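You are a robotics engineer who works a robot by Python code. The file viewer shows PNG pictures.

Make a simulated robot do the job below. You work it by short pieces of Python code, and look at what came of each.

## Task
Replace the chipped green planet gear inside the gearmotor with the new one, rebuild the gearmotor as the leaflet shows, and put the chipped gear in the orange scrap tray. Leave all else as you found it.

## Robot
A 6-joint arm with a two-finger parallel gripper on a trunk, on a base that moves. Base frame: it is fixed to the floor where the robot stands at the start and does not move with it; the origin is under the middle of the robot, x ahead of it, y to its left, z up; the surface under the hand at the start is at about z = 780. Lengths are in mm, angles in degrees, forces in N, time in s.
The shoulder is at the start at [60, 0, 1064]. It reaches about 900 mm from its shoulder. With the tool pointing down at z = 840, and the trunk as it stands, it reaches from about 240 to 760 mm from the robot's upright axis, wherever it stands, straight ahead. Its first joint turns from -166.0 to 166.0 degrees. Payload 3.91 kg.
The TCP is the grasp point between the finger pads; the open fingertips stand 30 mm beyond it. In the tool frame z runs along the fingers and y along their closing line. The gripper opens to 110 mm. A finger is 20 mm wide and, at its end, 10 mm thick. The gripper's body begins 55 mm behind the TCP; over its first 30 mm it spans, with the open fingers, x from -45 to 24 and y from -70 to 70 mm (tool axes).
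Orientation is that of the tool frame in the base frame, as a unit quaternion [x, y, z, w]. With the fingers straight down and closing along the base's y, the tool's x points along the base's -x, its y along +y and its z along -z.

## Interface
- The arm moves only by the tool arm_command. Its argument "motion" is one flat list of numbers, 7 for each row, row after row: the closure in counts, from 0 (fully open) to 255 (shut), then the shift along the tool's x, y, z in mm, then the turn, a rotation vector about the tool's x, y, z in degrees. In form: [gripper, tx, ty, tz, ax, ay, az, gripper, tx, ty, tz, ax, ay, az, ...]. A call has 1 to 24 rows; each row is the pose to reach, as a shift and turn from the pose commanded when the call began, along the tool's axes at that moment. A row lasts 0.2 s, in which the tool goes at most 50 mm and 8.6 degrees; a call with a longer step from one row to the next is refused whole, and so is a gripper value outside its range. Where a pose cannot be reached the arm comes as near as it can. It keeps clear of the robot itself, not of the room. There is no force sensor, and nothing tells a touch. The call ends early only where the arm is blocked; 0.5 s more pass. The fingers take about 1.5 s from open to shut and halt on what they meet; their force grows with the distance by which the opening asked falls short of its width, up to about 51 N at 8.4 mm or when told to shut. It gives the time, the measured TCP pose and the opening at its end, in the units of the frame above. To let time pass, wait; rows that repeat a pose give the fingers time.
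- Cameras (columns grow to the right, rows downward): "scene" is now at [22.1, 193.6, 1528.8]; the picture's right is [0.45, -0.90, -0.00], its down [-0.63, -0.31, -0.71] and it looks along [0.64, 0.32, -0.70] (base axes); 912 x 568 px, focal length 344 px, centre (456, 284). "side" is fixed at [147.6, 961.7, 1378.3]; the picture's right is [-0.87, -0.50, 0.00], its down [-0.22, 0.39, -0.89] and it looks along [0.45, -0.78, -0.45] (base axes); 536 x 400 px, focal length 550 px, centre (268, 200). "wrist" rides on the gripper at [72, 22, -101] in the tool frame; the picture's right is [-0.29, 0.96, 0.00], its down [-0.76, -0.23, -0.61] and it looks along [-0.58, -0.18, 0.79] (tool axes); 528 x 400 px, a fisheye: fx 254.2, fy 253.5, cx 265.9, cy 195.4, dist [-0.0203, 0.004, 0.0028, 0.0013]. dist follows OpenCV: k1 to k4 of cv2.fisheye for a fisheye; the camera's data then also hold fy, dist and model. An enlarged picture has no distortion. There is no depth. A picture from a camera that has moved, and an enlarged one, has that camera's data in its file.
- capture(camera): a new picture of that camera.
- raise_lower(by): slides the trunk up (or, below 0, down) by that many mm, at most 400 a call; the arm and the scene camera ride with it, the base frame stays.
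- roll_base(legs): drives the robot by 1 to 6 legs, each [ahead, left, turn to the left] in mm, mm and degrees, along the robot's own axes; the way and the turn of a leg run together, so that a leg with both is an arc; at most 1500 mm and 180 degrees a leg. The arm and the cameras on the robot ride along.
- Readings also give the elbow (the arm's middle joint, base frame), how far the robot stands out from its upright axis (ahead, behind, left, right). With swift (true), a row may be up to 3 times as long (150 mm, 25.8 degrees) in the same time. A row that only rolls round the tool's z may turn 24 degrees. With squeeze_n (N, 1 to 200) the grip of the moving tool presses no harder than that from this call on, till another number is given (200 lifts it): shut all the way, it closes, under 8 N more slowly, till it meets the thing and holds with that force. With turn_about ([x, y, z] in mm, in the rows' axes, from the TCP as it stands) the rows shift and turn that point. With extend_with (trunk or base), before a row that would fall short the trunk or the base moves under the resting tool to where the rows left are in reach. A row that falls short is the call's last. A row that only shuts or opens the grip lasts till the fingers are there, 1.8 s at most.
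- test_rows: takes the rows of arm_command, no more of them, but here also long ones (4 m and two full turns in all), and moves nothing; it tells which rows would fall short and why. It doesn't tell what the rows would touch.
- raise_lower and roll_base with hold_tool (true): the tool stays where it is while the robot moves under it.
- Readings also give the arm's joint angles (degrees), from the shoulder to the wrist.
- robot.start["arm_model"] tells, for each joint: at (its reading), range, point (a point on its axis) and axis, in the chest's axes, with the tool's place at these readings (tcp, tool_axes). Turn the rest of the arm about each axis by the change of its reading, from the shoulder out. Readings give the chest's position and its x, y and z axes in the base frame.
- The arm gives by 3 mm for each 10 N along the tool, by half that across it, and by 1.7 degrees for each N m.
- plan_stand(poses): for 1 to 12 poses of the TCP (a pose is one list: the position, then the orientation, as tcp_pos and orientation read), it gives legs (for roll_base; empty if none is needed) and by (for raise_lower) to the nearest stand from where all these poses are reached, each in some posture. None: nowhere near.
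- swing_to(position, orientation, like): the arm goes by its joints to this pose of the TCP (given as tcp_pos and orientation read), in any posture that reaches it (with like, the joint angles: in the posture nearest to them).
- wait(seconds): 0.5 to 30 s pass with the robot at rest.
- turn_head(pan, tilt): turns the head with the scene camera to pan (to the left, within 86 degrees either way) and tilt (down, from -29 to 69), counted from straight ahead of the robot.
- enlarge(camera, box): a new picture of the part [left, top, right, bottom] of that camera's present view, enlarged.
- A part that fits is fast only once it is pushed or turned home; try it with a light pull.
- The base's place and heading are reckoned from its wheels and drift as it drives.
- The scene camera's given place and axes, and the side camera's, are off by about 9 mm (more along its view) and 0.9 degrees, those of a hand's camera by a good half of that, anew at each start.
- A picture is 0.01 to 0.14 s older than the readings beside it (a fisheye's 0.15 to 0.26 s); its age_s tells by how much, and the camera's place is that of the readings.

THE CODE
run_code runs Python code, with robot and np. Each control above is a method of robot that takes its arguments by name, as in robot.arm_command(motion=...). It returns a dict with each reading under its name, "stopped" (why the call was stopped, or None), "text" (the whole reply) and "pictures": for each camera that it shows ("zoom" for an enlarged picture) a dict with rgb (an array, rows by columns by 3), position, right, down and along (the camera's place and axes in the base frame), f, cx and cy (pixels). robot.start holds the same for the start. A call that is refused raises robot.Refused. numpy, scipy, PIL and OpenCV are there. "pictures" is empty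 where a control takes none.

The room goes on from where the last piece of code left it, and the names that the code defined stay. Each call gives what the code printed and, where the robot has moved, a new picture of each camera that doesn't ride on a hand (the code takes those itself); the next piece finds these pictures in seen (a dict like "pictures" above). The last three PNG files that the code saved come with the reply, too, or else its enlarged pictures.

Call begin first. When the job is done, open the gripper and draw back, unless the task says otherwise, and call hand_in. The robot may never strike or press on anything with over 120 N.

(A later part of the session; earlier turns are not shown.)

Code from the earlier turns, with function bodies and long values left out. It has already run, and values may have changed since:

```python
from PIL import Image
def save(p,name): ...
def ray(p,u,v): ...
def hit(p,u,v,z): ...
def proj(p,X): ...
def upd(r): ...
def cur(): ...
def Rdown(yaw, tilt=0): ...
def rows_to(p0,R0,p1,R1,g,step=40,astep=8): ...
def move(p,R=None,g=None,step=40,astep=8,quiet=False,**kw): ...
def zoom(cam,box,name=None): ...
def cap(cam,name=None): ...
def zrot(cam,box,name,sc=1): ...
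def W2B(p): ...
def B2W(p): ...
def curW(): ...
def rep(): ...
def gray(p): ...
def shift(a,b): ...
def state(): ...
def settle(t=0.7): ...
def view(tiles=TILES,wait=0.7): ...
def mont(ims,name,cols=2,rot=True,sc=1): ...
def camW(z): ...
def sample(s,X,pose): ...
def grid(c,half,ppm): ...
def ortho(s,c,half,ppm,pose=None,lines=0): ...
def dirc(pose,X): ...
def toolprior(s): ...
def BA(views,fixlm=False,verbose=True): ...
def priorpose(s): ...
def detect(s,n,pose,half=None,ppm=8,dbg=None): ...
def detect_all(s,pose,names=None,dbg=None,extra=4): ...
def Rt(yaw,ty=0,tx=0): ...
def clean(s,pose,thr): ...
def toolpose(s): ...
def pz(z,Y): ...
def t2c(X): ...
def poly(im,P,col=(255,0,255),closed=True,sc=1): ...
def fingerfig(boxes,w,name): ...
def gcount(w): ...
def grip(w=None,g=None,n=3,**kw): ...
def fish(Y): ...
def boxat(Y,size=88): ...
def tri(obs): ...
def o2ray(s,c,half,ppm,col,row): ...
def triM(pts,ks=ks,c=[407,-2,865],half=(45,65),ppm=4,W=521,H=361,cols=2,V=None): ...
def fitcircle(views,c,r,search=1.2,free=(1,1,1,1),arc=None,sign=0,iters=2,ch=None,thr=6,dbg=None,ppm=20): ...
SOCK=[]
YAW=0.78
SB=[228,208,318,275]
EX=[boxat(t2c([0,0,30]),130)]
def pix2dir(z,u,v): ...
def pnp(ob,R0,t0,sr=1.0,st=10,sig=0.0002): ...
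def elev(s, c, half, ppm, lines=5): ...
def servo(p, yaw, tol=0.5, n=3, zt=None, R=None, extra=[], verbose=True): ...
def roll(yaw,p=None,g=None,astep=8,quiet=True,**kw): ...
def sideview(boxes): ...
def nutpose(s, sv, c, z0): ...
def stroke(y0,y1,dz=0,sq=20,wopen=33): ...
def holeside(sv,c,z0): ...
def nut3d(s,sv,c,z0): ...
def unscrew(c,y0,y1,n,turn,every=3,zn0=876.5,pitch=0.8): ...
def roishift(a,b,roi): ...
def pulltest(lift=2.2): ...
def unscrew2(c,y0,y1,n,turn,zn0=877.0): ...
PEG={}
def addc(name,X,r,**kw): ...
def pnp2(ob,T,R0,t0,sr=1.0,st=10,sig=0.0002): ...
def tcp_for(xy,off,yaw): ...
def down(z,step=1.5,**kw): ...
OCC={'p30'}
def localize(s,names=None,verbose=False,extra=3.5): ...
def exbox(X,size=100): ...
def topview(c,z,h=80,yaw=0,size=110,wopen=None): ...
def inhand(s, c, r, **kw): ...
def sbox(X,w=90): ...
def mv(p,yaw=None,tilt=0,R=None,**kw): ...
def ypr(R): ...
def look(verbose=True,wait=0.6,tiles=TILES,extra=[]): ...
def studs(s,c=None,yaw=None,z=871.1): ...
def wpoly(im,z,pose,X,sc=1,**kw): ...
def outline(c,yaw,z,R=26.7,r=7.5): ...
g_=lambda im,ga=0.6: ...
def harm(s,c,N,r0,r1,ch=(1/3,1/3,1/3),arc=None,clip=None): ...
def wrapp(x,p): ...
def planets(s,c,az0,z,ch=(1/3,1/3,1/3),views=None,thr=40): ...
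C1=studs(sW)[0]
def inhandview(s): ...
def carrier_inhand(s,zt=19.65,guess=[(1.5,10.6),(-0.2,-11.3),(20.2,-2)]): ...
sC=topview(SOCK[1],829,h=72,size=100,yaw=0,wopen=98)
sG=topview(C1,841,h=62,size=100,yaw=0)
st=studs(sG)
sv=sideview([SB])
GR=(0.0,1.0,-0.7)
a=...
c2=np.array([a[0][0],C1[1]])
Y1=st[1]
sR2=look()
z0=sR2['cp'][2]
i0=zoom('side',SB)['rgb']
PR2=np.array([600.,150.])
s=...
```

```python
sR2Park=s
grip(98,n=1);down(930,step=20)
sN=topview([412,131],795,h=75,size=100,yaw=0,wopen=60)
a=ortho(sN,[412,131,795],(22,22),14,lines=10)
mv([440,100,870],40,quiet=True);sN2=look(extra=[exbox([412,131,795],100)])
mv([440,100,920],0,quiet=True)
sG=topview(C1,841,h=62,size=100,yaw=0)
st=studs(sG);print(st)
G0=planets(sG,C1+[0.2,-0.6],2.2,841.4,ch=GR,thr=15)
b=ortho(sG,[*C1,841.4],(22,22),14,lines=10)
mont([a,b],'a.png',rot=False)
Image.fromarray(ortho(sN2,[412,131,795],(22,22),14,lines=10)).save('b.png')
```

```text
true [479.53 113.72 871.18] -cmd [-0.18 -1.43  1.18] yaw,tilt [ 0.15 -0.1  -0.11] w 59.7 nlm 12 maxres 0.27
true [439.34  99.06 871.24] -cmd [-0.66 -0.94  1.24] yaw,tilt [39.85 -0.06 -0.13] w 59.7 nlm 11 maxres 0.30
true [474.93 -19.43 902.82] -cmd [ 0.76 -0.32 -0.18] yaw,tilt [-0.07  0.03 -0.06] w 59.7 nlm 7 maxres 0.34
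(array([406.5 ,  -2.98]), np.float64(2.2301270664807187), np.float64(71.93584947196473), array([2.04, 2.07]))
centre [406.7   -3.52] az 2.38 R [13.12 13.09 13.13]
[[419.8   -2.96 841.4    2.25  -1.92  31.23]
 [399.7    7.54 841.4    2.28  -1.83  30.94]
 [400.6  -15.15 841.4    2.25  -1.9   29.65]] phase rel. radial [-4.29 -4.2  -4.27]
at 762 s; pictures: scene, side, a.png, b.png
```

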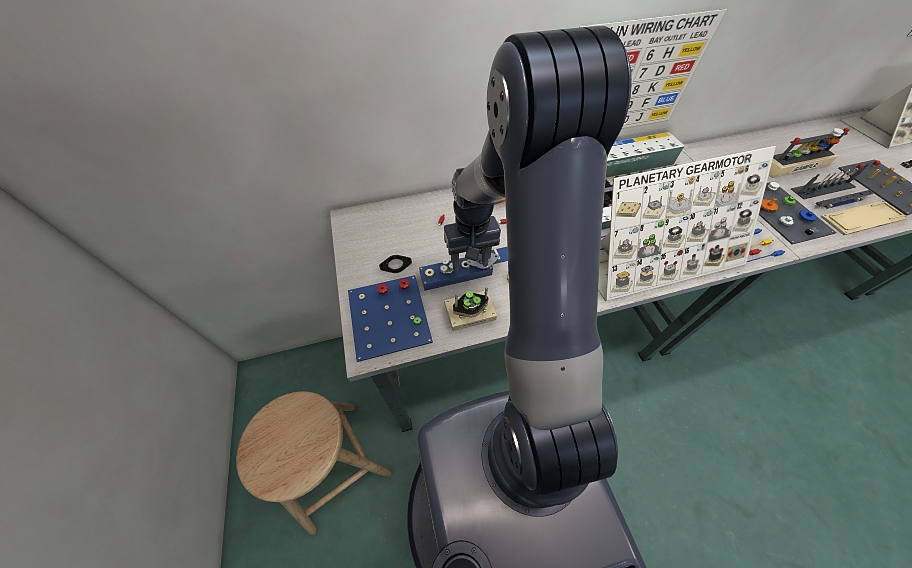

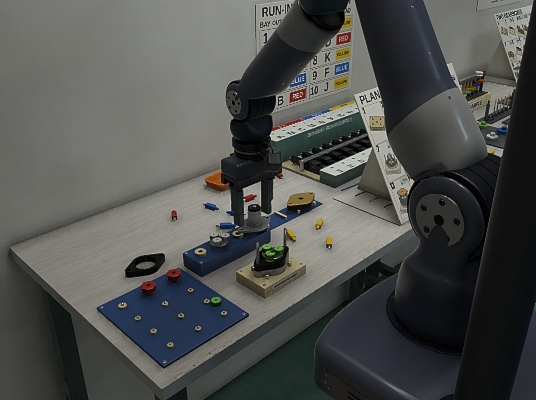

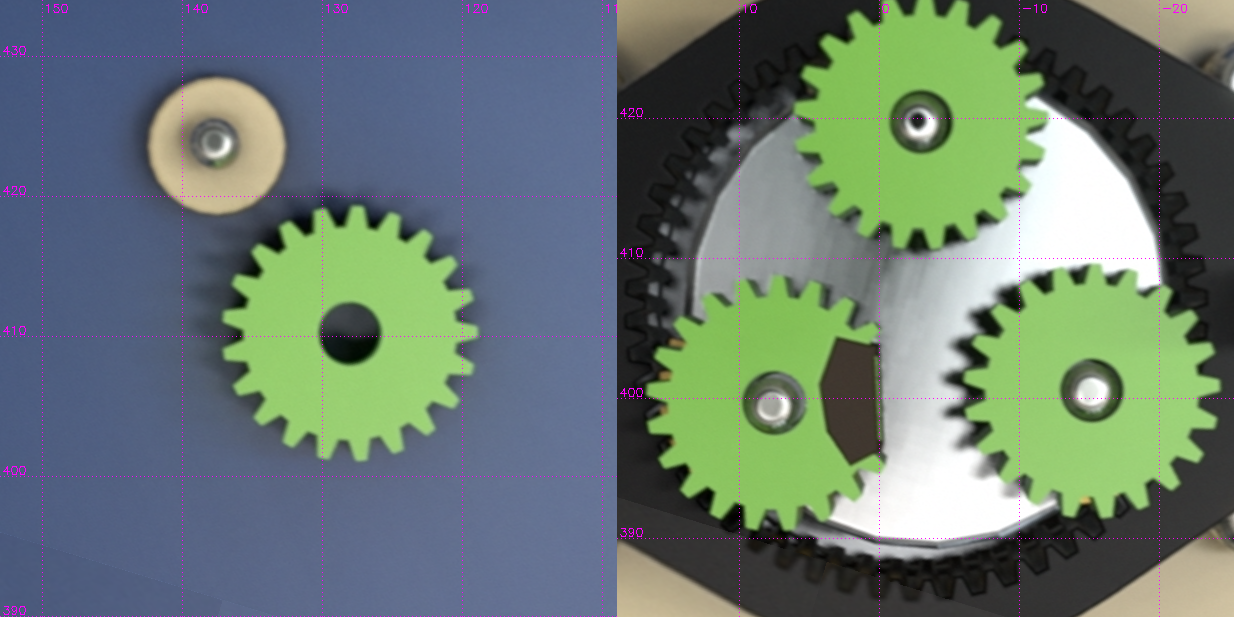

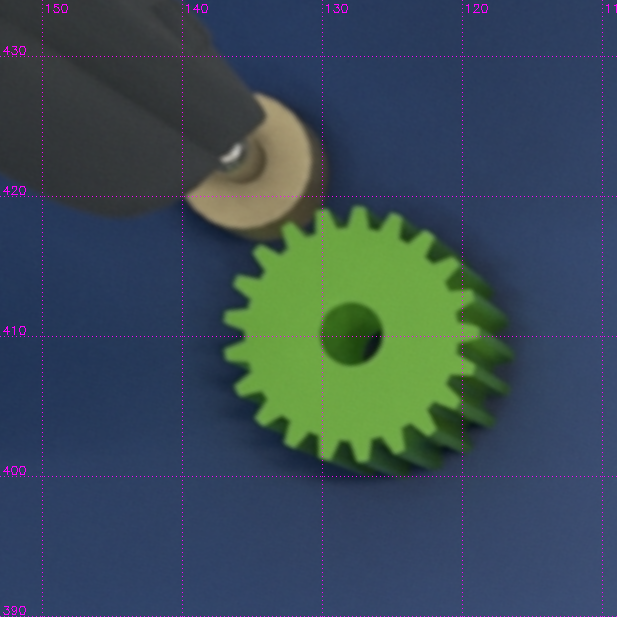

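```python
NG=fitcircle([sN,sN2],(410.2,128,795),2.2,search=0.8,sign=1,ch=GR,thr=10)[0];print('new gear',NG,harm(sN,NG[:3],21,8,8.9,ch=GR))
def clear(tcp,yaw,w,obst,thick=10):
    # min distance of both fingers (rectangles) from circles (u,v,r)
    R=Rdown(yaw);m=[]
    for u,v,r_,th in obst:
        q=R.inv().apply([u-tcp[0],v-tcp[1],0]);dx=max(abs(q[0])-10,0);ay=abs(q[1]);dy=max(w/2-ay,ay-(w/2+th),0)
        m.append(np.hypot(dx,dy)-r_)
    return np.array(m)
C1,Y1=st[0],st[1];e1=np.array([-np.sin(np.radians(Y1)),np.cos(np.radians(Y1))])
obst=[(*G0[0][0,:2],9.2,10),(*G0[0][2,:2],9.2,10),(*(C1+36*e1),3,15),(*(C1-36*e1),3,15)]
GB=G0[0][1,:2]
for yaw in (-70,-62,-57,-50,-45,-40,-30):
    for ox in (-2,-3,-4,-5):
        t=tcp_for(GB,(ox,0),yaw);print(yaw,ox,clear(t,yaw,24,obst)[:3],clear(t,yaw,15,obst)[:3])
```

```text
new gear [410.23 128.04 794.71   2.23] (np.float64(-3.5110687636518687), np.float64(31.657191806169866))
-70 -2 [-0.46  5.34  7.07] [-0.46  4.44  7.07]
-70 -3 [0.54 6.29 6.07] [0.54 5.44 6.07]
-70 -4 [1.54 7.23 5.07] [1.54 6.44 5.07]
-70 -5 [2.54 8.19 4.07] [2.54 7.44 4.07]
-62 -2 [1.5  3.44 4.94] [1.5  3.25 4.94]
-62 -3 [2.5  4.42 3.94] [2.5  4.25 3.94]
-62 -4 [3.5  5.41 2.94] [3.5  5.25 2.94]
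-62 -5 [4.5  6.4  1.94] [4.5  6.25 1.94]
-57 -2 [2.58 2.32 3.4 ] [2.55 2.32 3.4 ]
-57 -3 [3.58 3.32 2.4 ] [3.55 3.32 2.4 ]
-57 -4 [4.58 4.32 1.4 ] [4.55 4.32 1.4 ]
-57 -5 [5.57 5.32 0.4 ] [5.55 5.32 0.4 ]
-50 -2 [4.19 0.76 1.02] [3.76 0.76 1.02]
-50 -3 [5.16 1.76 0.02] [4.76 1.76 0.02]
-50 -4 [ 6.13  2.76 -0.98] [ 5.76  2.76 -0.98]
-50 -5 [ 7.11  3.76 -1.98] [ 6.76  3.76 -1.98]
-45 -2 [ 5.39 -0.52 -0.82] [ 4.45 -0.52 -0.82]
-45 -3 [ 6.33  0.48 -1.82] [ 5.45  0.48 -1.82]
-45 -4 [ 7.28  1.48 -2.82] [ 6.45  1.48 -2.82]
-45 -5 [ 8.23  2.48 -3.  ] [ 7.45  2.48 -3.  ]
-40 -2 [ 6.63 -1.93 -2.78] [ 5.19 -1.93 -2.48]
-40 -3 [ 7.53 -0.93 -3.  ] [ 6.17 -0.93 -2.53]
-40 -4 [ 8.44  0.07 -3.  ] [ 7.16  0.07 -2.53]
-40 -5 [ 9.36  1.07 -3.  ] [ 8.14  1.07 -2.53]
-30 -2 [ 9.15 -5.08 -3.  ] [ 6.85 -4.74 -0.75]
-30 -3 [ 9.96 -4.08 -3.  ] [ 7.77 -3.8  -0.75]
-30 -4 [10.78 -3.08 -3.  ] [ 8.69 -2.85 -0.75]
-30 -5 [11.62 -2.08 -3.  ] [ 9.63 -1.88 -0.75]
at 762 s; pictures: none, as the robot has not moved
```

```python
YG=-60;t=tcp_for(GB,(-3,-0.3),YG)
mv([430,10,915],0,quiet=True,g=gcount(24));mv([*t,915],YG,quiet=True)
s=servo([*t,907],YG,0.6,zt=9,n=2)
down(876,step=6)
s=servo([*t,876],YG,0.5,zt=2,n=3,extra=EX)
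down(s['cp'][2]-(s['tp'][2]-864.2),step=3)
s=servo([*t,864.2],YG,0.6,zt=0.8,n=3,extra=EX)
i0=s['z'][-1]['rgb']
print(grip(g=255,n=3,squeeze_n=8))
sGB=look(extra=EX)
down(sGB['cp'][2]+4,step=0.8)
s=look(extra=EX)
mont([i0,s['z'][-1]['rgb']],'a.png')
save(zoom('side',SB),'b.png')
```

```text
true [398.39   9.93 914.79] -cmd [-0.06 -0.35 -0.21] yaw,tilt [-59.97  -0.03  -0.02] w 24.4 nlm 4 maxres 0.18
true [398.24  10.52 876.06] -cmd [-0.22  0.24  0.06] yaw,tilt [-59.84  -0.07  -0.08] w 24.4 nlm 3 maxres 0.05
true [398.07   9.21 864.15] -cmd [-0.39 -1.08  0.01] yaw,tilt [-59.86  -0.09  -0.07] w 24.4 nlm 3 maxres 0.04
true [399.16  10.01 864.41] -cmd [ 0.37 -1.19  0.27] yaw,tilt [-59.87  -0.05  -0.06] w 24.4 nlm 3 maxres 0.04
true [398.06  10.38 863.59] -cmd [-0.13 -0.82 -0.55] yaw,tilt [-59.85  -0.05  -0.06] w 24.4 nlm 3 maxres 0.03
15.1
true [398.29  10.27 863.79] -cmd [ 0.1  -0.92 -0.35] yaw,tilt [-59.82  -0.15   0.03] w 15.1 nlm 3 maxres 0.03
true [397.63  10.52 868.1 ] -cmd [-0.56 -0.68 -0.04] yaw,tilt [-59.83  -0.18   0.01] w 15.1 nlm 3 maxres 0.04
at 777 s; pictures: scene, side, a.png, b.png
```

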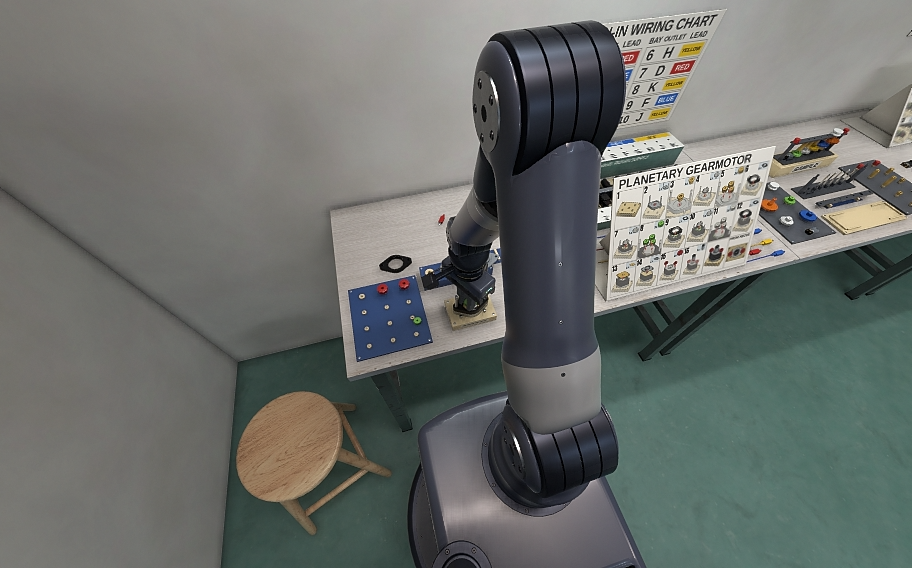

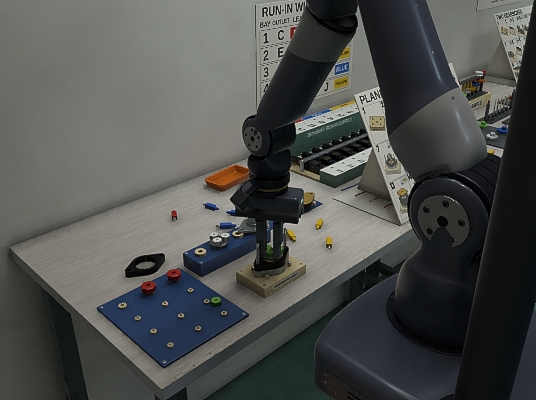

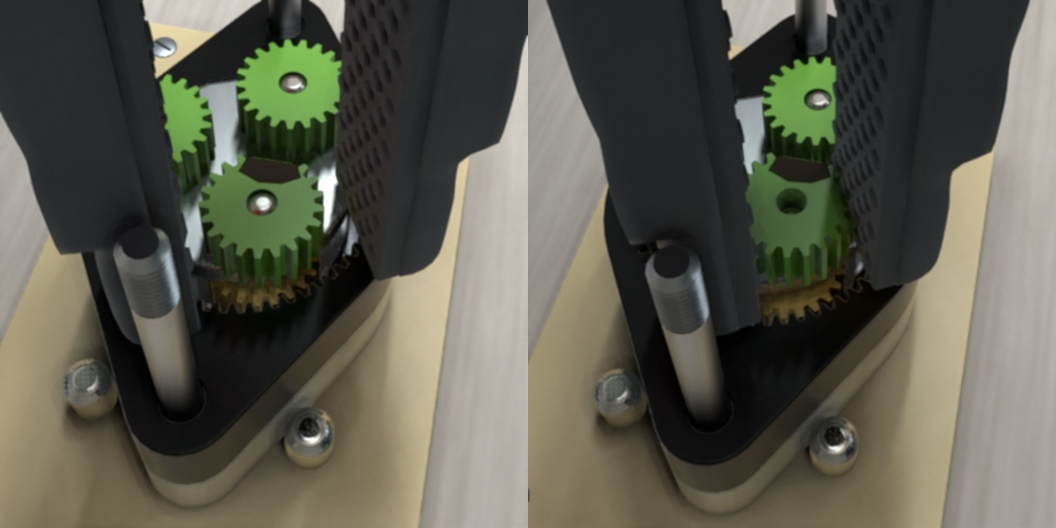

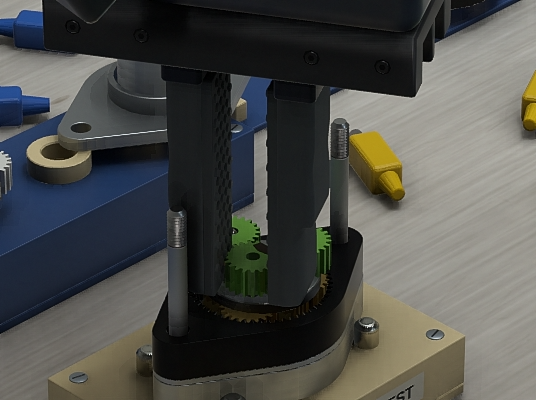

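```python
down(sGB['cp'][2]+13,step=1.2);down(915,step=5)
s=look(extra=EX);i0=s['z'][-1]['rgb']
def gear_inhand(s,zt,g=(-3,-0.3)):
    a=inhand(s,(g[0],g[1],zt),2.23,search=1.3,sign=1,ch=GR,thr=6,free=(1,1,0,0),iters=3);print('inhand',a);return a[0][:2]
og=gear_inhand(s,22.4)
t=tcp_for(PEG['p01'],og,0);OCC.add('p01')
mv([*t,915],0,quiet=True);mv([*t,845],step=25,quiet=True);mv([*t,828],step=6,quiet=True)
s=servo([*t,827.3],0,0.35,zt=0.9,n=5,extra=EX);og=gear_inhand(s,22.4,og)
down(s['cp'][2]-(s['tp'][2]-821.3),step=1)
s=look(extra=EX);gear_inhand(s,22.4,og)
mont([i0,s['z'][-1]['rgb']],'a.png')
sv=sideview([sbox(PEG['p01'][:3])]);Image.fromarray(elev(sv,[*PEG['p01'][:2],797],(25,18),12,lines=2)).save('b.png')
```

```text
true [398.4   11.49 914.77] -cmd [ 0.21  0.29 -0.23] yaw,tilt [-59.87  -0.12   0.1 ] w 15.1 nlm 6 maxres 0.26
inhand (array([-3.42, -0.29, 22.4 ,  2.23]), 0.0015875396321667345, 90)
true [373.74 191.79 827.66] -cmd [-0.15 -0.48 -0.34] yaw,tilt [-0.18  0.08 -0.15] w 15.1 nlm 7 maxres 0.41
true [373.77 191.8  827.66] -cmd [-0.12 -0.89 -0.34] yaw,tilt [-0.2   0.08 -0.15] w 15.1 nlm 7 maxres 0.39
true [374.1  192.62 828.25] -cmd [ 0.21 -0.48  0.25] yaw,tilt [-0.15  0.14 -0.16] w 15.1 nlm 6 maxres 0.25
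true [374.47 192.4  827.48] -cmd [ 0.58 -0.4   0.29] yaw,tilt [-0.19  0.09 -0.15] w 15.1 nlm 7 maxres 0.39
true [373.55 192.51 828.07] -cmd [ 0.15 -0.29  0.87] yaw,tilt [-0.14  0.14 -0.18] w 15.1 nlm 6 maxres 0.27
inhand (array([-2.58, -1.39, 22.4 ,  2.23]), 0.06541876102696587, 16)
true [373.48 192.09 821.27] -cmd [ 0.08 -0.71  0.85] yaw,tilt [-0.14  0.13 -0.2 ] w 15.1 nlm 5 maxres 0.24
inhand (array([-1.29, -0.63, 22.4 ,  2.23]), 0.0882603290520354, 34)
at 793 s; pictures: scene, side, a.png, b.png
```

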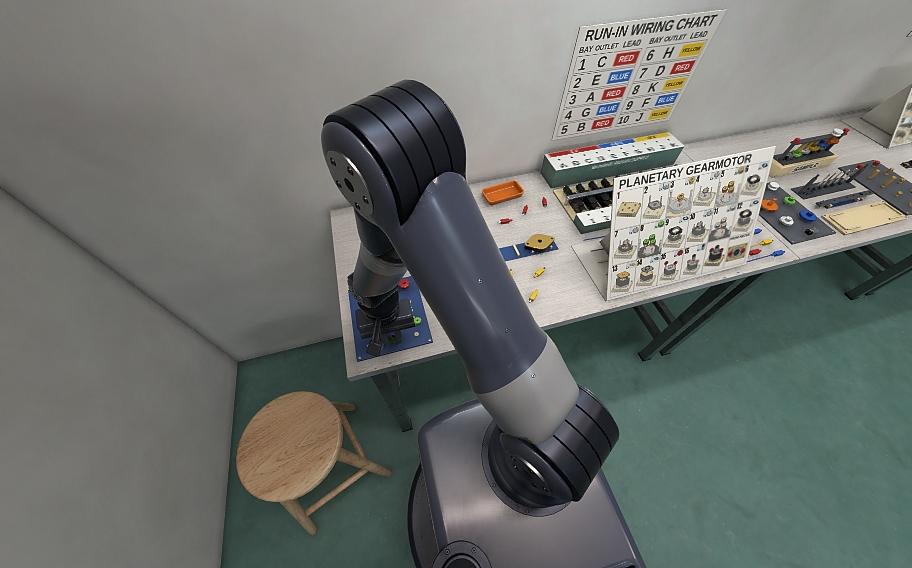

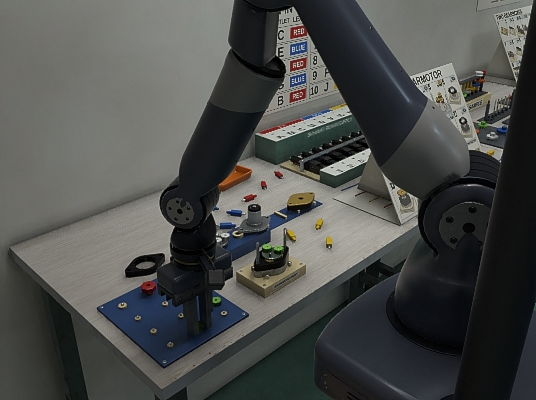

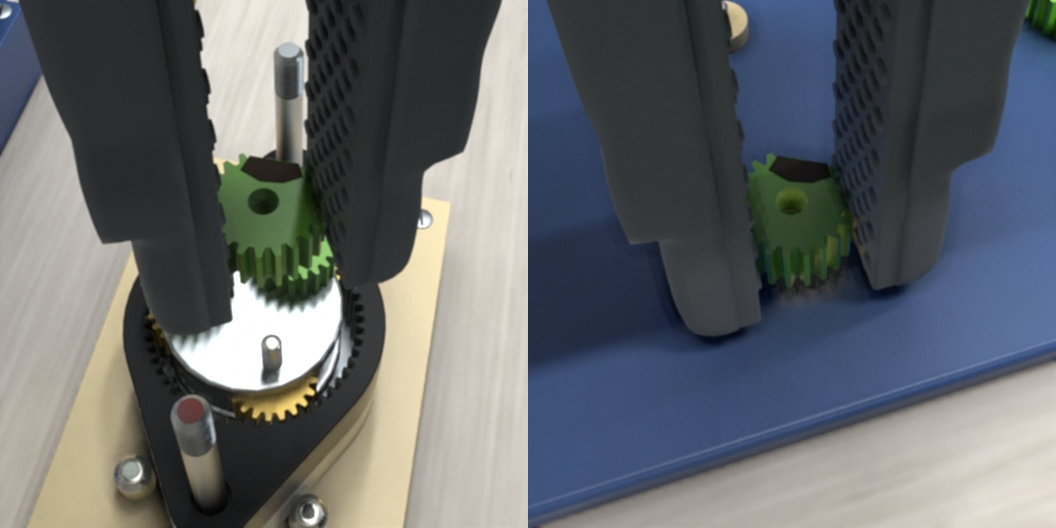

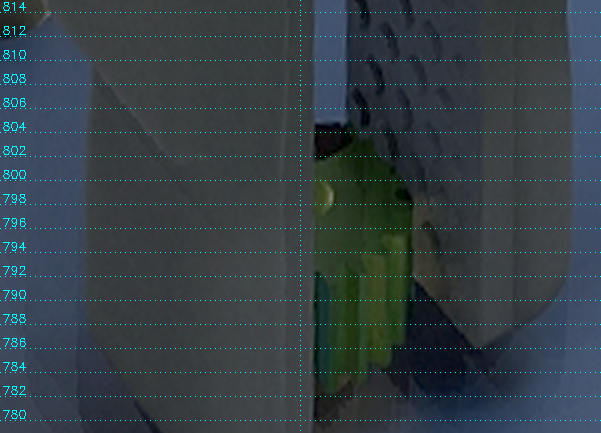

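```python
sChipPark=s
grip(24,n=1);down(850,step=8);s=look(extra=EX);i0=s['z'][-1]['rgb']
YN=41.2;t=tcp_for(NG,(-3,-0.3),YN)
down(870,step=20);mv([*t,870],YN,quiet=True);mv([*t,830],step=10,quiet=True)
s=servo([*t,830],YN,0.5,zt=2,n=3)
down(s['cp'][2]-(s['tp'][2]-817.3),step=3)
s=servo([*t,817.3],YN,0.5,zt=0.7,n=3,extra=EX)
print(grip(g=255,n=3,squeeze_n=8))
sNG=look(extra=EX)
down(sNG['cp'][2]+20,step=3)
s=look(extra=EX);ztN=sNG['tp'][2]-794.75;print(ztN,sNG['tR'].inv().apply(np.array([*NG[:2],794.75])-sNG['tp']))
og=gear_inhand(s,ztN)
mont([i0,sNG['z'][-1]['rgb'],s['z'][-1]['rgb']],'a.png',cols=3,sc=0.8)
```

```text
true [372.77 193.01 850.89] -cmd [-0.62  0.21  0.89] yaw,tilt [-0.13  0.11 -0.13] w 24.2 nlm 9 maxres 0.41
true [407.32 125.5  830.33] -cmd [-0.45 -0.79  0.33] yaw,tilt [40.95  0.18  0.14] w 24.2 nlm 6 maxres 0.16
true [407.79 126.74 831.  ] -cmd [-0.36 -0.23  1.  ] yaw,tilt [40.91  0.09  0.09] w 24.2 nlm 7 maxres 0.31
true [407.18 126.32 816.89] -cmd [-0.97 -0.64  0.59] yaw,tilt [41.06  0.03 -0.05] w 24.2 nlm 4 maxres 0.13
true [407.48 125.98 816.34] -cmd [-1.18 -0.99  0.05] yaw,tilt [41.07  0.03 -0.04] w 24.2 nlm 4 maxres 0.14
true [408.02 126.6  816.87] -cmd [-0.63 -0.63 -0.24] yaw,tilt [41.09  0.09 -0.07] w 24.2 nlm 4 maxres 0.13
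15.6
true [408.21 127.01 817.42] -cmd [-0.45 -0.22  0.3 ] yaw,tilt [41.04 -0.02  0.18] w 15.6 nlm 5 maxres 0.43
true [408.7  126.42 837.75] -cmd [ 0.05 -0.81  0.64] yaw,tilt [41.01  0.15  0.19] w 15.6 nlm 7 maxres 0.22
22.666156330339504 [-2.25 -0.59 22.66]
inhand (array([-2.27, -0.36, 22.67,  2.23]), 0.04807535768833504, 72)
at 809 s; pictures: scene, side, a.png
```

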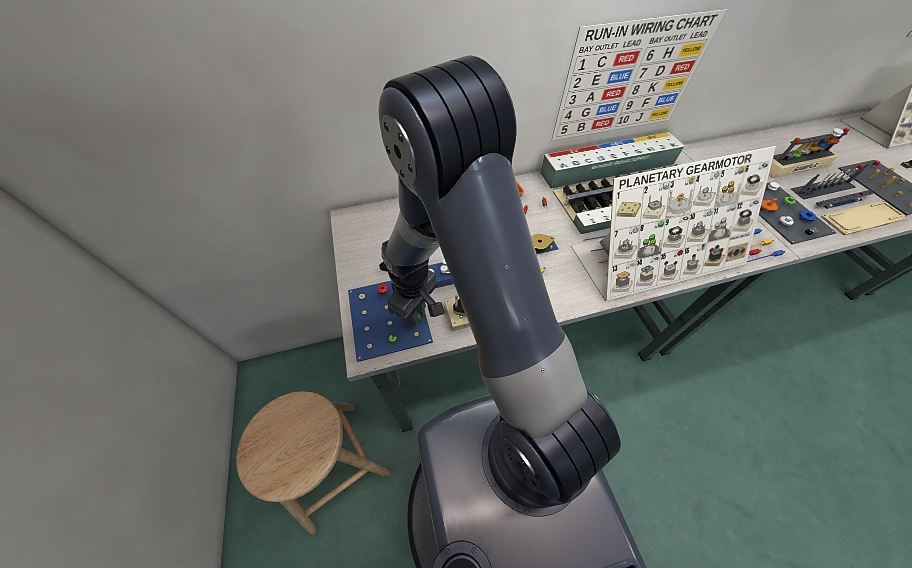

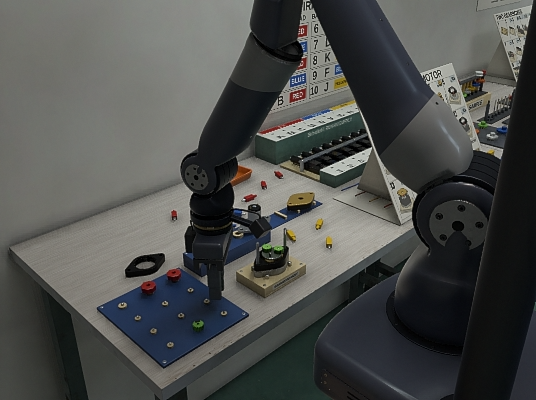

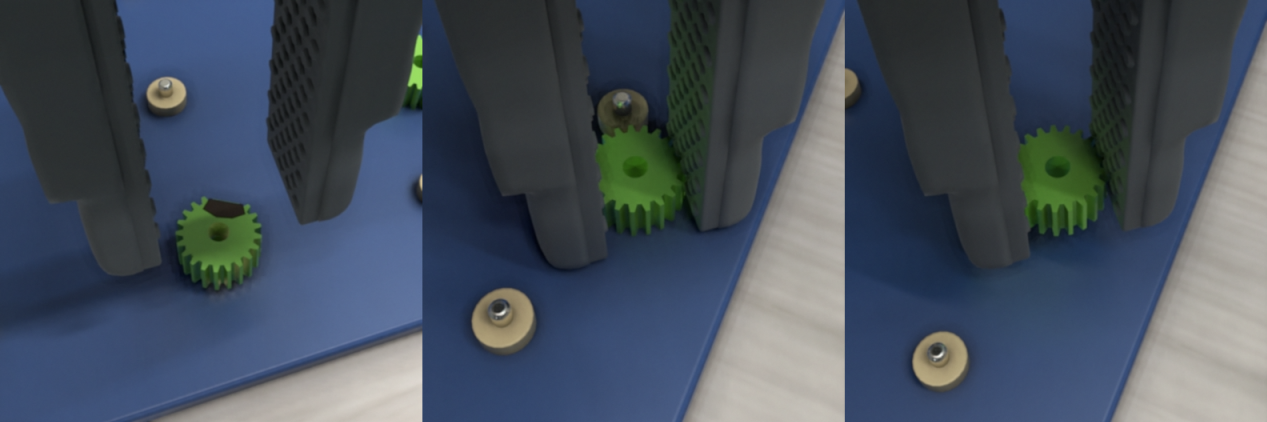

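```python
down(925,step=20);mv([474,50,925],0,quiet=True)
sP=topview(GB,841,h=66,size=100,yaw=0)
print(studs(sP))
pin=fitcircle([sP],(*GB,841),1.0,search=0.7,thr=20,free=(1,1,0,1),iters=3);print(pin)
print(fitcircle([sP],(*GB,838.5),2.0,search=0.6,thr=20,free=(1,1,0,1),iters=3))
Image.fromarray(ortho(sP,[*C1,841.0],(24,24),18,lines=2)).save('a.png')
sv=sideview([SB]);Image.fromarray(elev(sv,[*GB,838],(20,14),20,lines=2)).save('b.png')
```

```text
true [465.57  -8.78 907.69] -cmd [-1.84 -0.47  0.69] yaw,tilt [ 0.03  0.1  -0.15] w 15.6 nlm 8 maxres 0.27
(array([406.56,  -3.03]), np.float64(2.2566882408360707), np.float64(71.85367561862927), array([1.99, 2.08]))
(array([400.07,   7.44, 841.  ,   0.55]), 0.03871322566695079, 90)
(array([400.03,   7.43, 838.5 ,   2.  ]), 0.00670934962129055, 90)
at 814 s; pictures: scene, side, a.png, b.png
```

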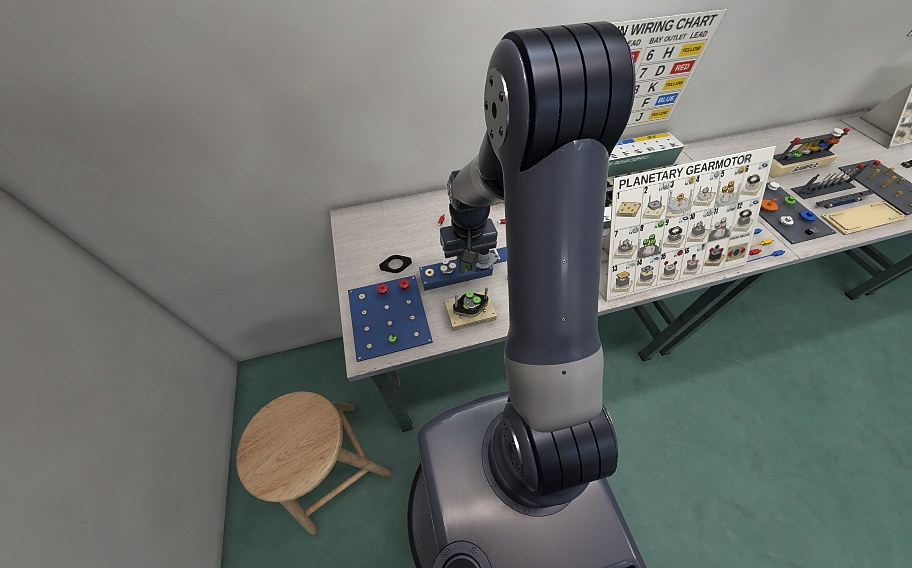

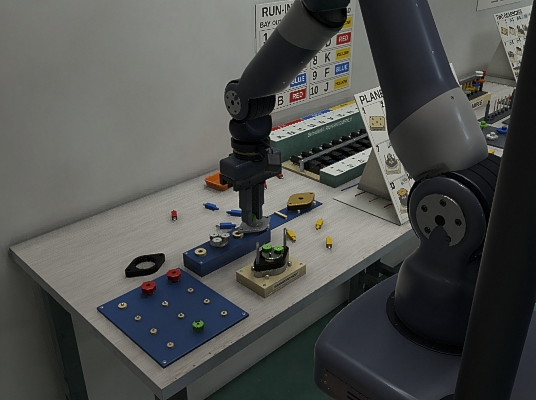

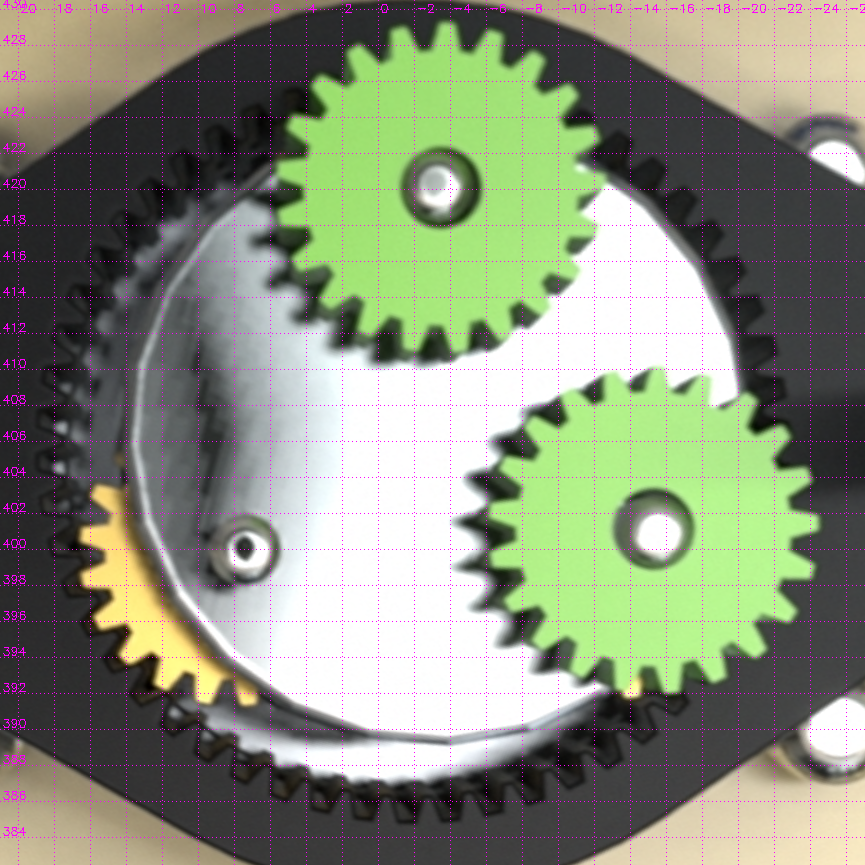

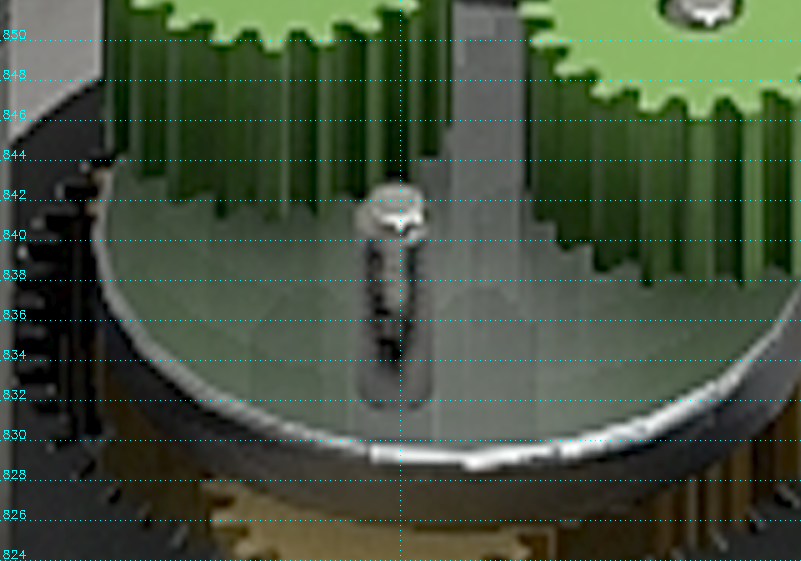

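```python
PIN=np.array([400.05,7.43]);t=tcp_for(PIN,og,YG)
mv([430,10,915],0,quiet=True);mv([*t,915],YG,quiet=True)
s=servo([*t,910],YG,0.6,zt=9,n=2,extra=EX);print(gear_inhand(s,ztN,og))
down(876.5,step=6)
s=servo([*t,875.5],YG,0.3,zt=0.8,n=7,extra=EX);i0=s['z'][-1]['rgb'];gear_inhand(s,ztN,og)
down(s['cp'][2]-4,step=0.8)
s=look(extra=EX);gear_inhand(s,ztN,og)
mont([i0,s['z'][-1]['rgb']],'a.png')
sv=sideview([SB]);Image.fromarray(elev(sv,[*PIN,842],(20,16),18,lines=2)).save('b.png')
```

```text
true [399.68   8.42 916.03] -cmd [ 0.45 -1.17  1.03] yaw,tilt [-60.    -0.05  -0.03] w 15.6 nlm 5 maxres 0.26
true [399.39   9.25 911.04] -cmd [ 0.54 -1.32  1.16] yaw,tilt [-59.95  -0.04  -0.06] w 15.6 nlm 5 maxres 0.36
inhand (array([-2.29, -0.38, 22.67,  2.23]), 0.0008918888634321664, 90)
[-2.29 -0.38]
true [399.02   9.28 877.01] -cmd [ 0.18 -1.29  0.51] yaw,tilt [-59.94  -0.1   -0.04] w 15.6 nlm 3 maxres 0.04
true [398.87   9.35 875.12] -cmd [-0.16 -1.47 -0.09] yaw,tilt [-59.94  -0.09  -0.05] w 15.6 nlm 3 maxres 0.05
true [399.41   9.75 875.74] -cmd [ 0.08 -1.27  0.52] yaw,tilt [-59.94  -0.08  -0.06] w 15.6 nlm 3 maxres 0.05
inhand (array([-2.29, -0.38, 22.67,  2.23]), 0.046802431708522496, 90)
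true [399.8   10.62 871.05] -cmd [ 0.47 -0.4  -0.17] yaw,tilt [-59.92  -0.09  -0.04] w 15.6 nlm 3 maxres 0.05
inhand (array([-2.3 , -0.38, 22.67,  2.23]), 0.048421380625147004, 90)
at 825 s; pictures: scene, side, a.png, b.png
```

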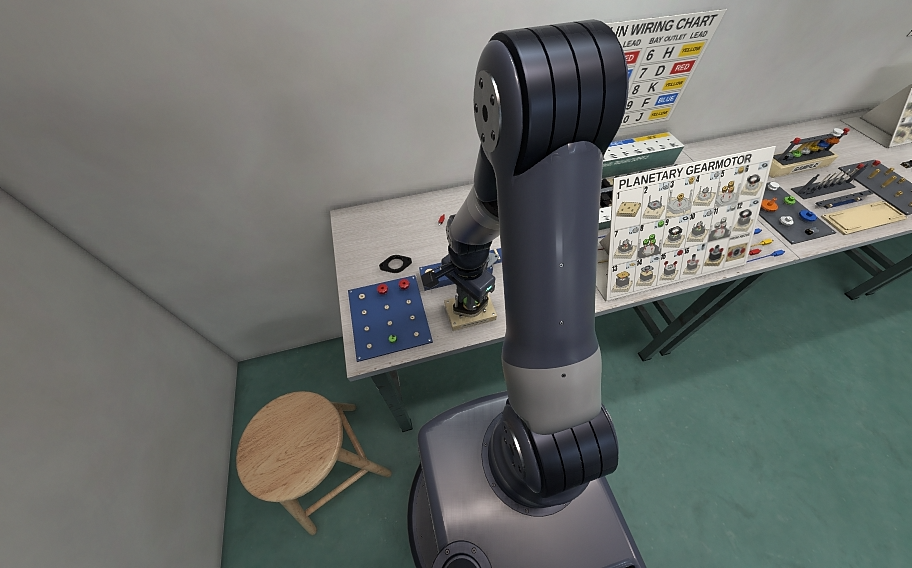

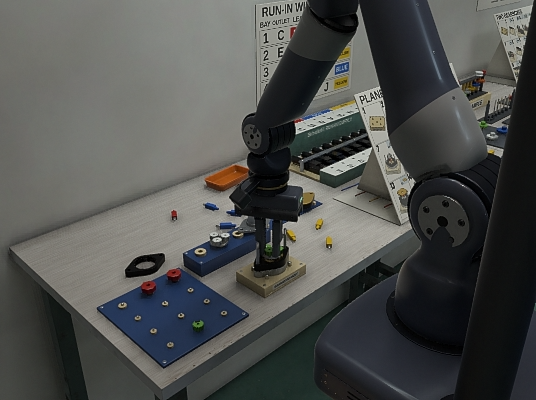

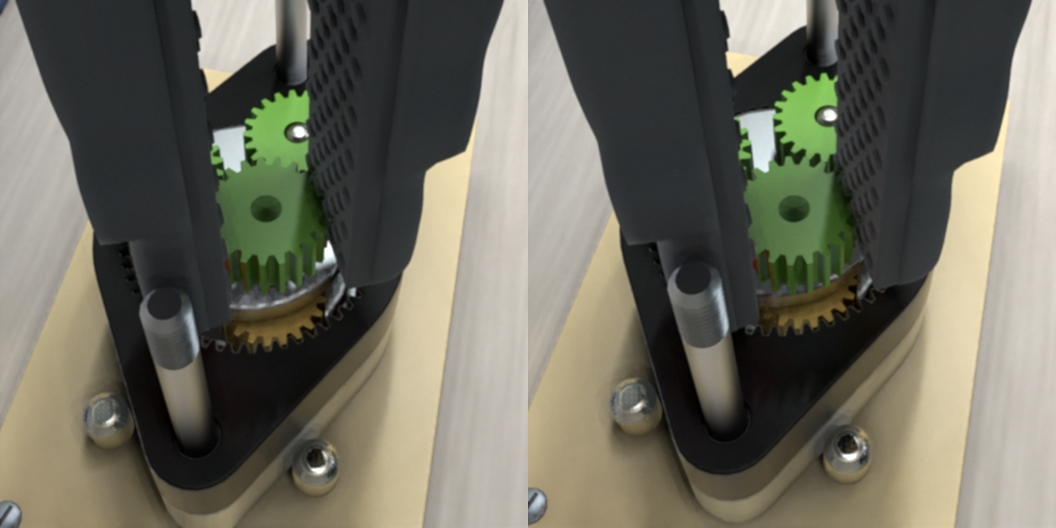

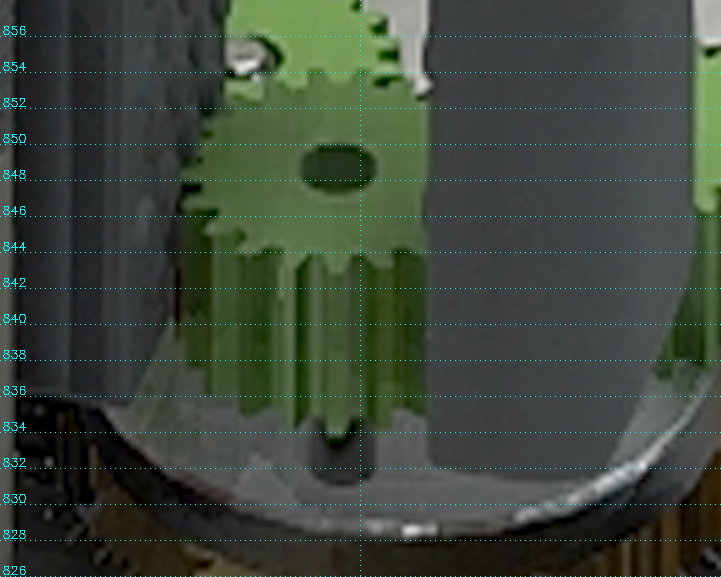

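```python
c=s['cp']+[-0.3,-0.6,0];c[2]=s['cp'][2]-(s['tp'][2]-864.0);mv(c,step=1,quiet=True)
s=look(extra=EX);gear_inhand(s,ztN,og);i0=s['z'][-1]['rgb']
if s['tp'][2]<864.8:
    grip(22.5,n=1);s=look(extra=EX);down(880,step=3);down(915,step=8)
    mv([440,0,915],0,quiet=True)
    sG=topview(C1,841,h=62,size=100,yaw=0,wopen=98)
    st=studs(sG);print(st)
    G1=planets(sG,C1+[0.5,-0.2],2.2,841.4,ch=GR,thr=15)
    Image.fromarray(ortho(sG,[*C1,841.4],(25,25),14,lines=10)).save('c.png')
    sv=sideview([SB]);Image.fromarray(elev(sv,[*C1,838],(32,20),14,lines=2)).save('b.png')
mont([i0,s['z'][-1]['rgb']],'a.png')
```

```text
true [399.18   9.19 864.29] -cmd [ 0.15 -1.23  0.12] yaw,tilt [-59.95  -0.09  -0.04] w 15.6 nlm 3 maxres 0.03
inhand (array([-2.23, -0.37, 22.67,  2.23]), 0.011203534538414939, 90)
true [398.71   9.81 863.79] -cmd [-0.32 -0.61 -0.38] yaw,tilt [-59.93  -0.1   -0.05] w 22.4 nlm 3 maxres 0.03
true [474.77 -19.72 902.14] -cmd [ 0.56 -0.89 -0.86] yaw,tilt [0.04 0.23 0.03] w 98.0 nlm 7 maxres 0.28
(array([406.51,  -2.96]), np.float64(2.2300515867727406), np.float64(71.9718337480225), array([2.03, 2.07]))
centre [406.98  -3.62] az 2.75 R [12.92 13.07 12.95]
[[419.88  -3.07 841.4    2.25  -1.7   34.22]
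 [399.92   7.38 841.4    2.28  -1.45  34.  ]
 [401.13 -15.17 841.4    2.26  -1.59  30.44]] phase rel. radial [-4.45 -4.2  -4.34]
at 835 s; pictures: scene, side, c.png, b.png, a.png
```

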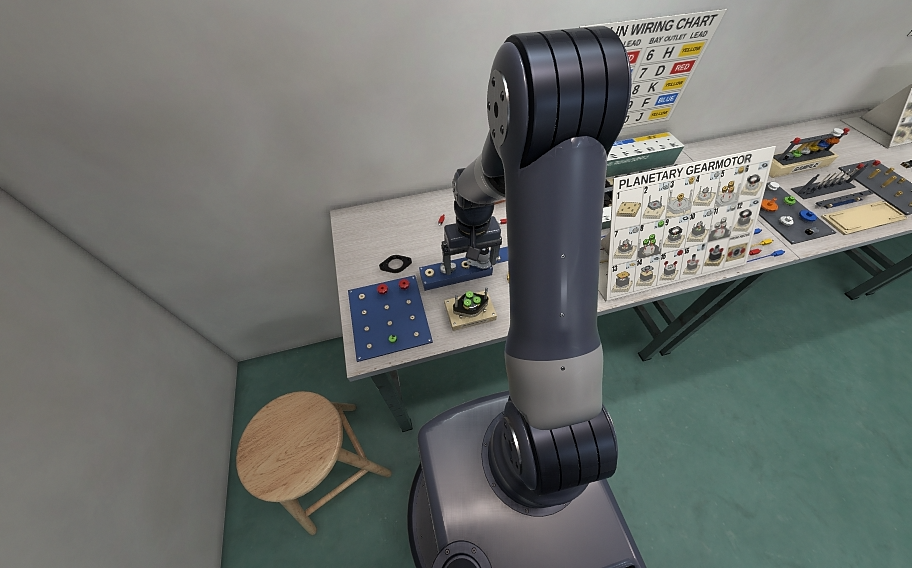

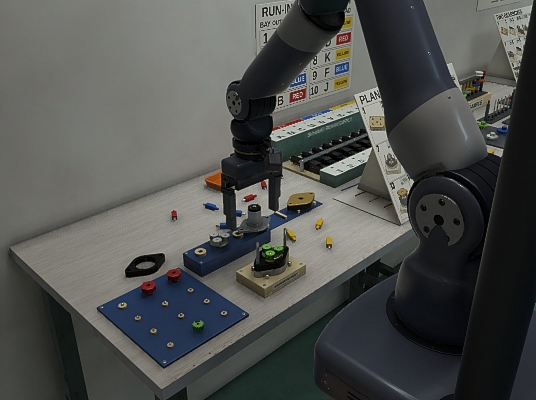

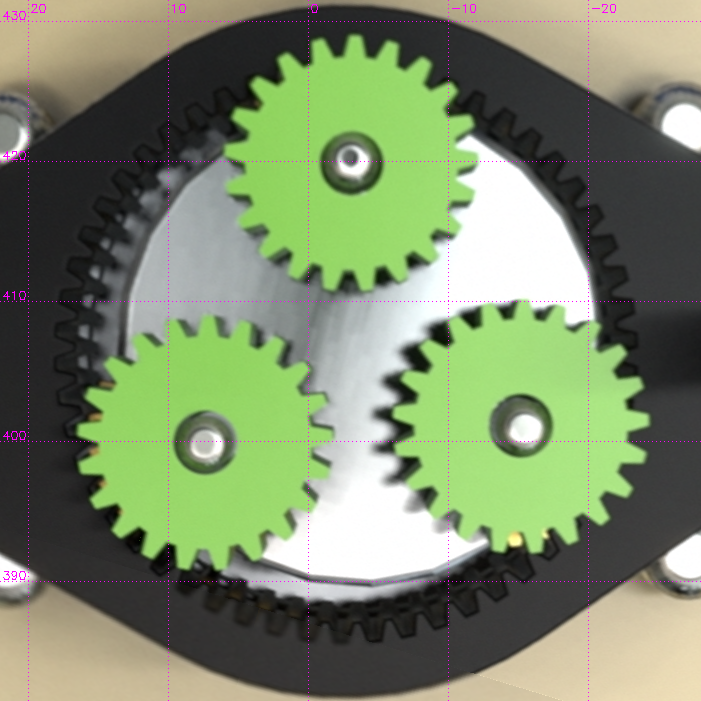

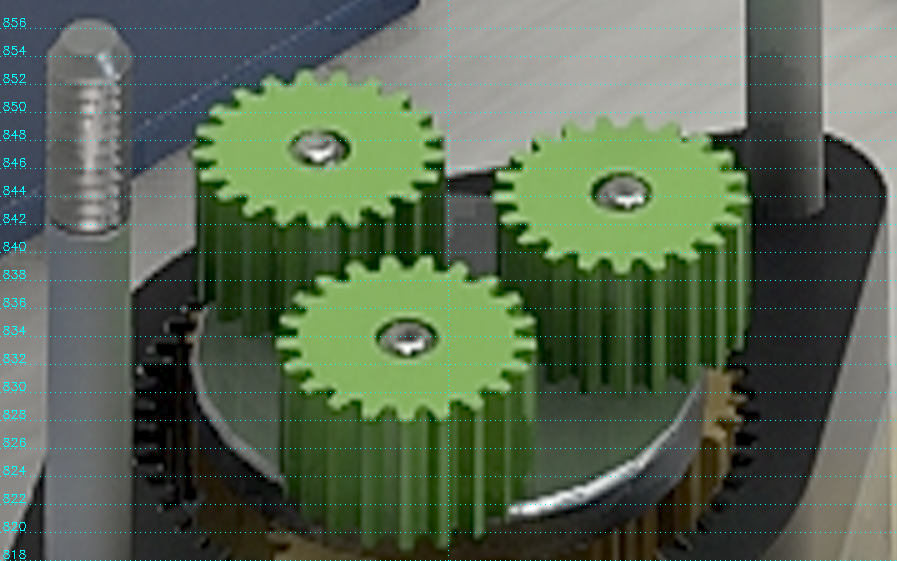

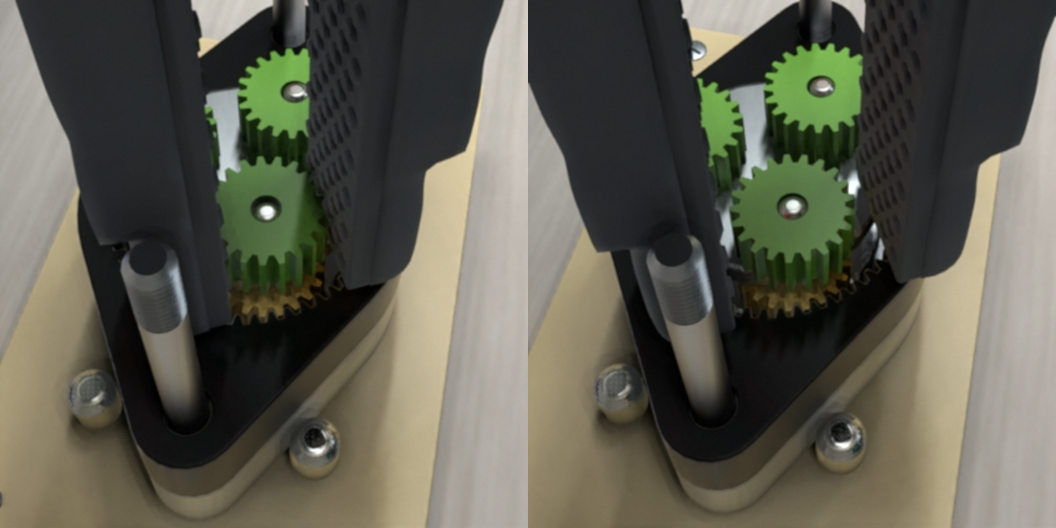

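```python
down(925,step=20)
p=sR2Park['tp'];mv([p[0],p[1],925],YAW,quiet=True);mv([p[0],p[1],835],step=25,quiet=True)
s=look(extra=[])
def holes(s,c,yaw,z,r=3.55,**kw):
    e=np.array([-np.sin(np.radians(yaw)),np.cos(np.radians(yaw))]);o=[]
    for sg in (1,-1):o.append(fitcircle([s],(*(np.array(c[:2])+36*sg*e),z),r,**{**dict(search=1.3,thr=8,free=(1,1,0,0),iters=3),**kw})[0])
    o=np.array(o);dd=o[0,:2]-o[1,:2];return o[:,:2].mean(0),np.degrees(np.arctan2(-dd[0],dd[1])),np.linalg.norm(dd)
Image.fromarray(g_(ortho(s,[p[0],p[1],793.2],(32,50),10,lines=10),0.5)).save('c.png')
mv([p[0],p[1],813.3],step=5,quiet=True)
s=servo([p[0],p[1],812.9],YAW,0.6,zt=0.7,n=3)
print(grip(g=255,n=2,squeeze_n=25))
s0=look();down(s0['cp'][2]+25,step=4);s=look();sR2h=s
zt2=s0['tp'][2]-793.2;print(zt2)
tv=inhandview(s)
Image.fromarray(g_(ortho(tv,[0,0,-zt2],(32,50),10,lines=10),0.5)).save('a.png')
```

```text
true [597.75 149.97 833.85] -cmd [-1.51 -0.67 -1.15] yaw,tilt [ 0.6  -0.07  0.09] w 98.0 nlm 1 maxres 0.04
true [598.59 150.17 813.16] -cmd [-0.67 -0.46 -0.14] yaw,tilt [ 0.59 -0.09  0.11] w 98.0 nlm 1 maxres 0.02
true [599.54 150.6  812.89] -cmd [-0.29 -0.42 -0.41] yaw,tilt [ 0.61 -0.11  0.1 ] w 98.0 nlm 1 maxres 0.03
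86.7
true [599.15 149.82 812.72] -cmd [-0.68 -1.2  -0.58] yaw,tilt [ 0.88  0.01 -0.13] w 86.7 nlm 1 maxres 0.02
true [599.93 150.58 837.36] -cmd [ 0.1  -0.45 -0.94] yaw,tilt [ 0.84  0.03 -0.13] w 86.7 nlm 1 maxres 0.03
19.519758836519486
at 847 s; pictures: scene, side, c.png, a.png
```

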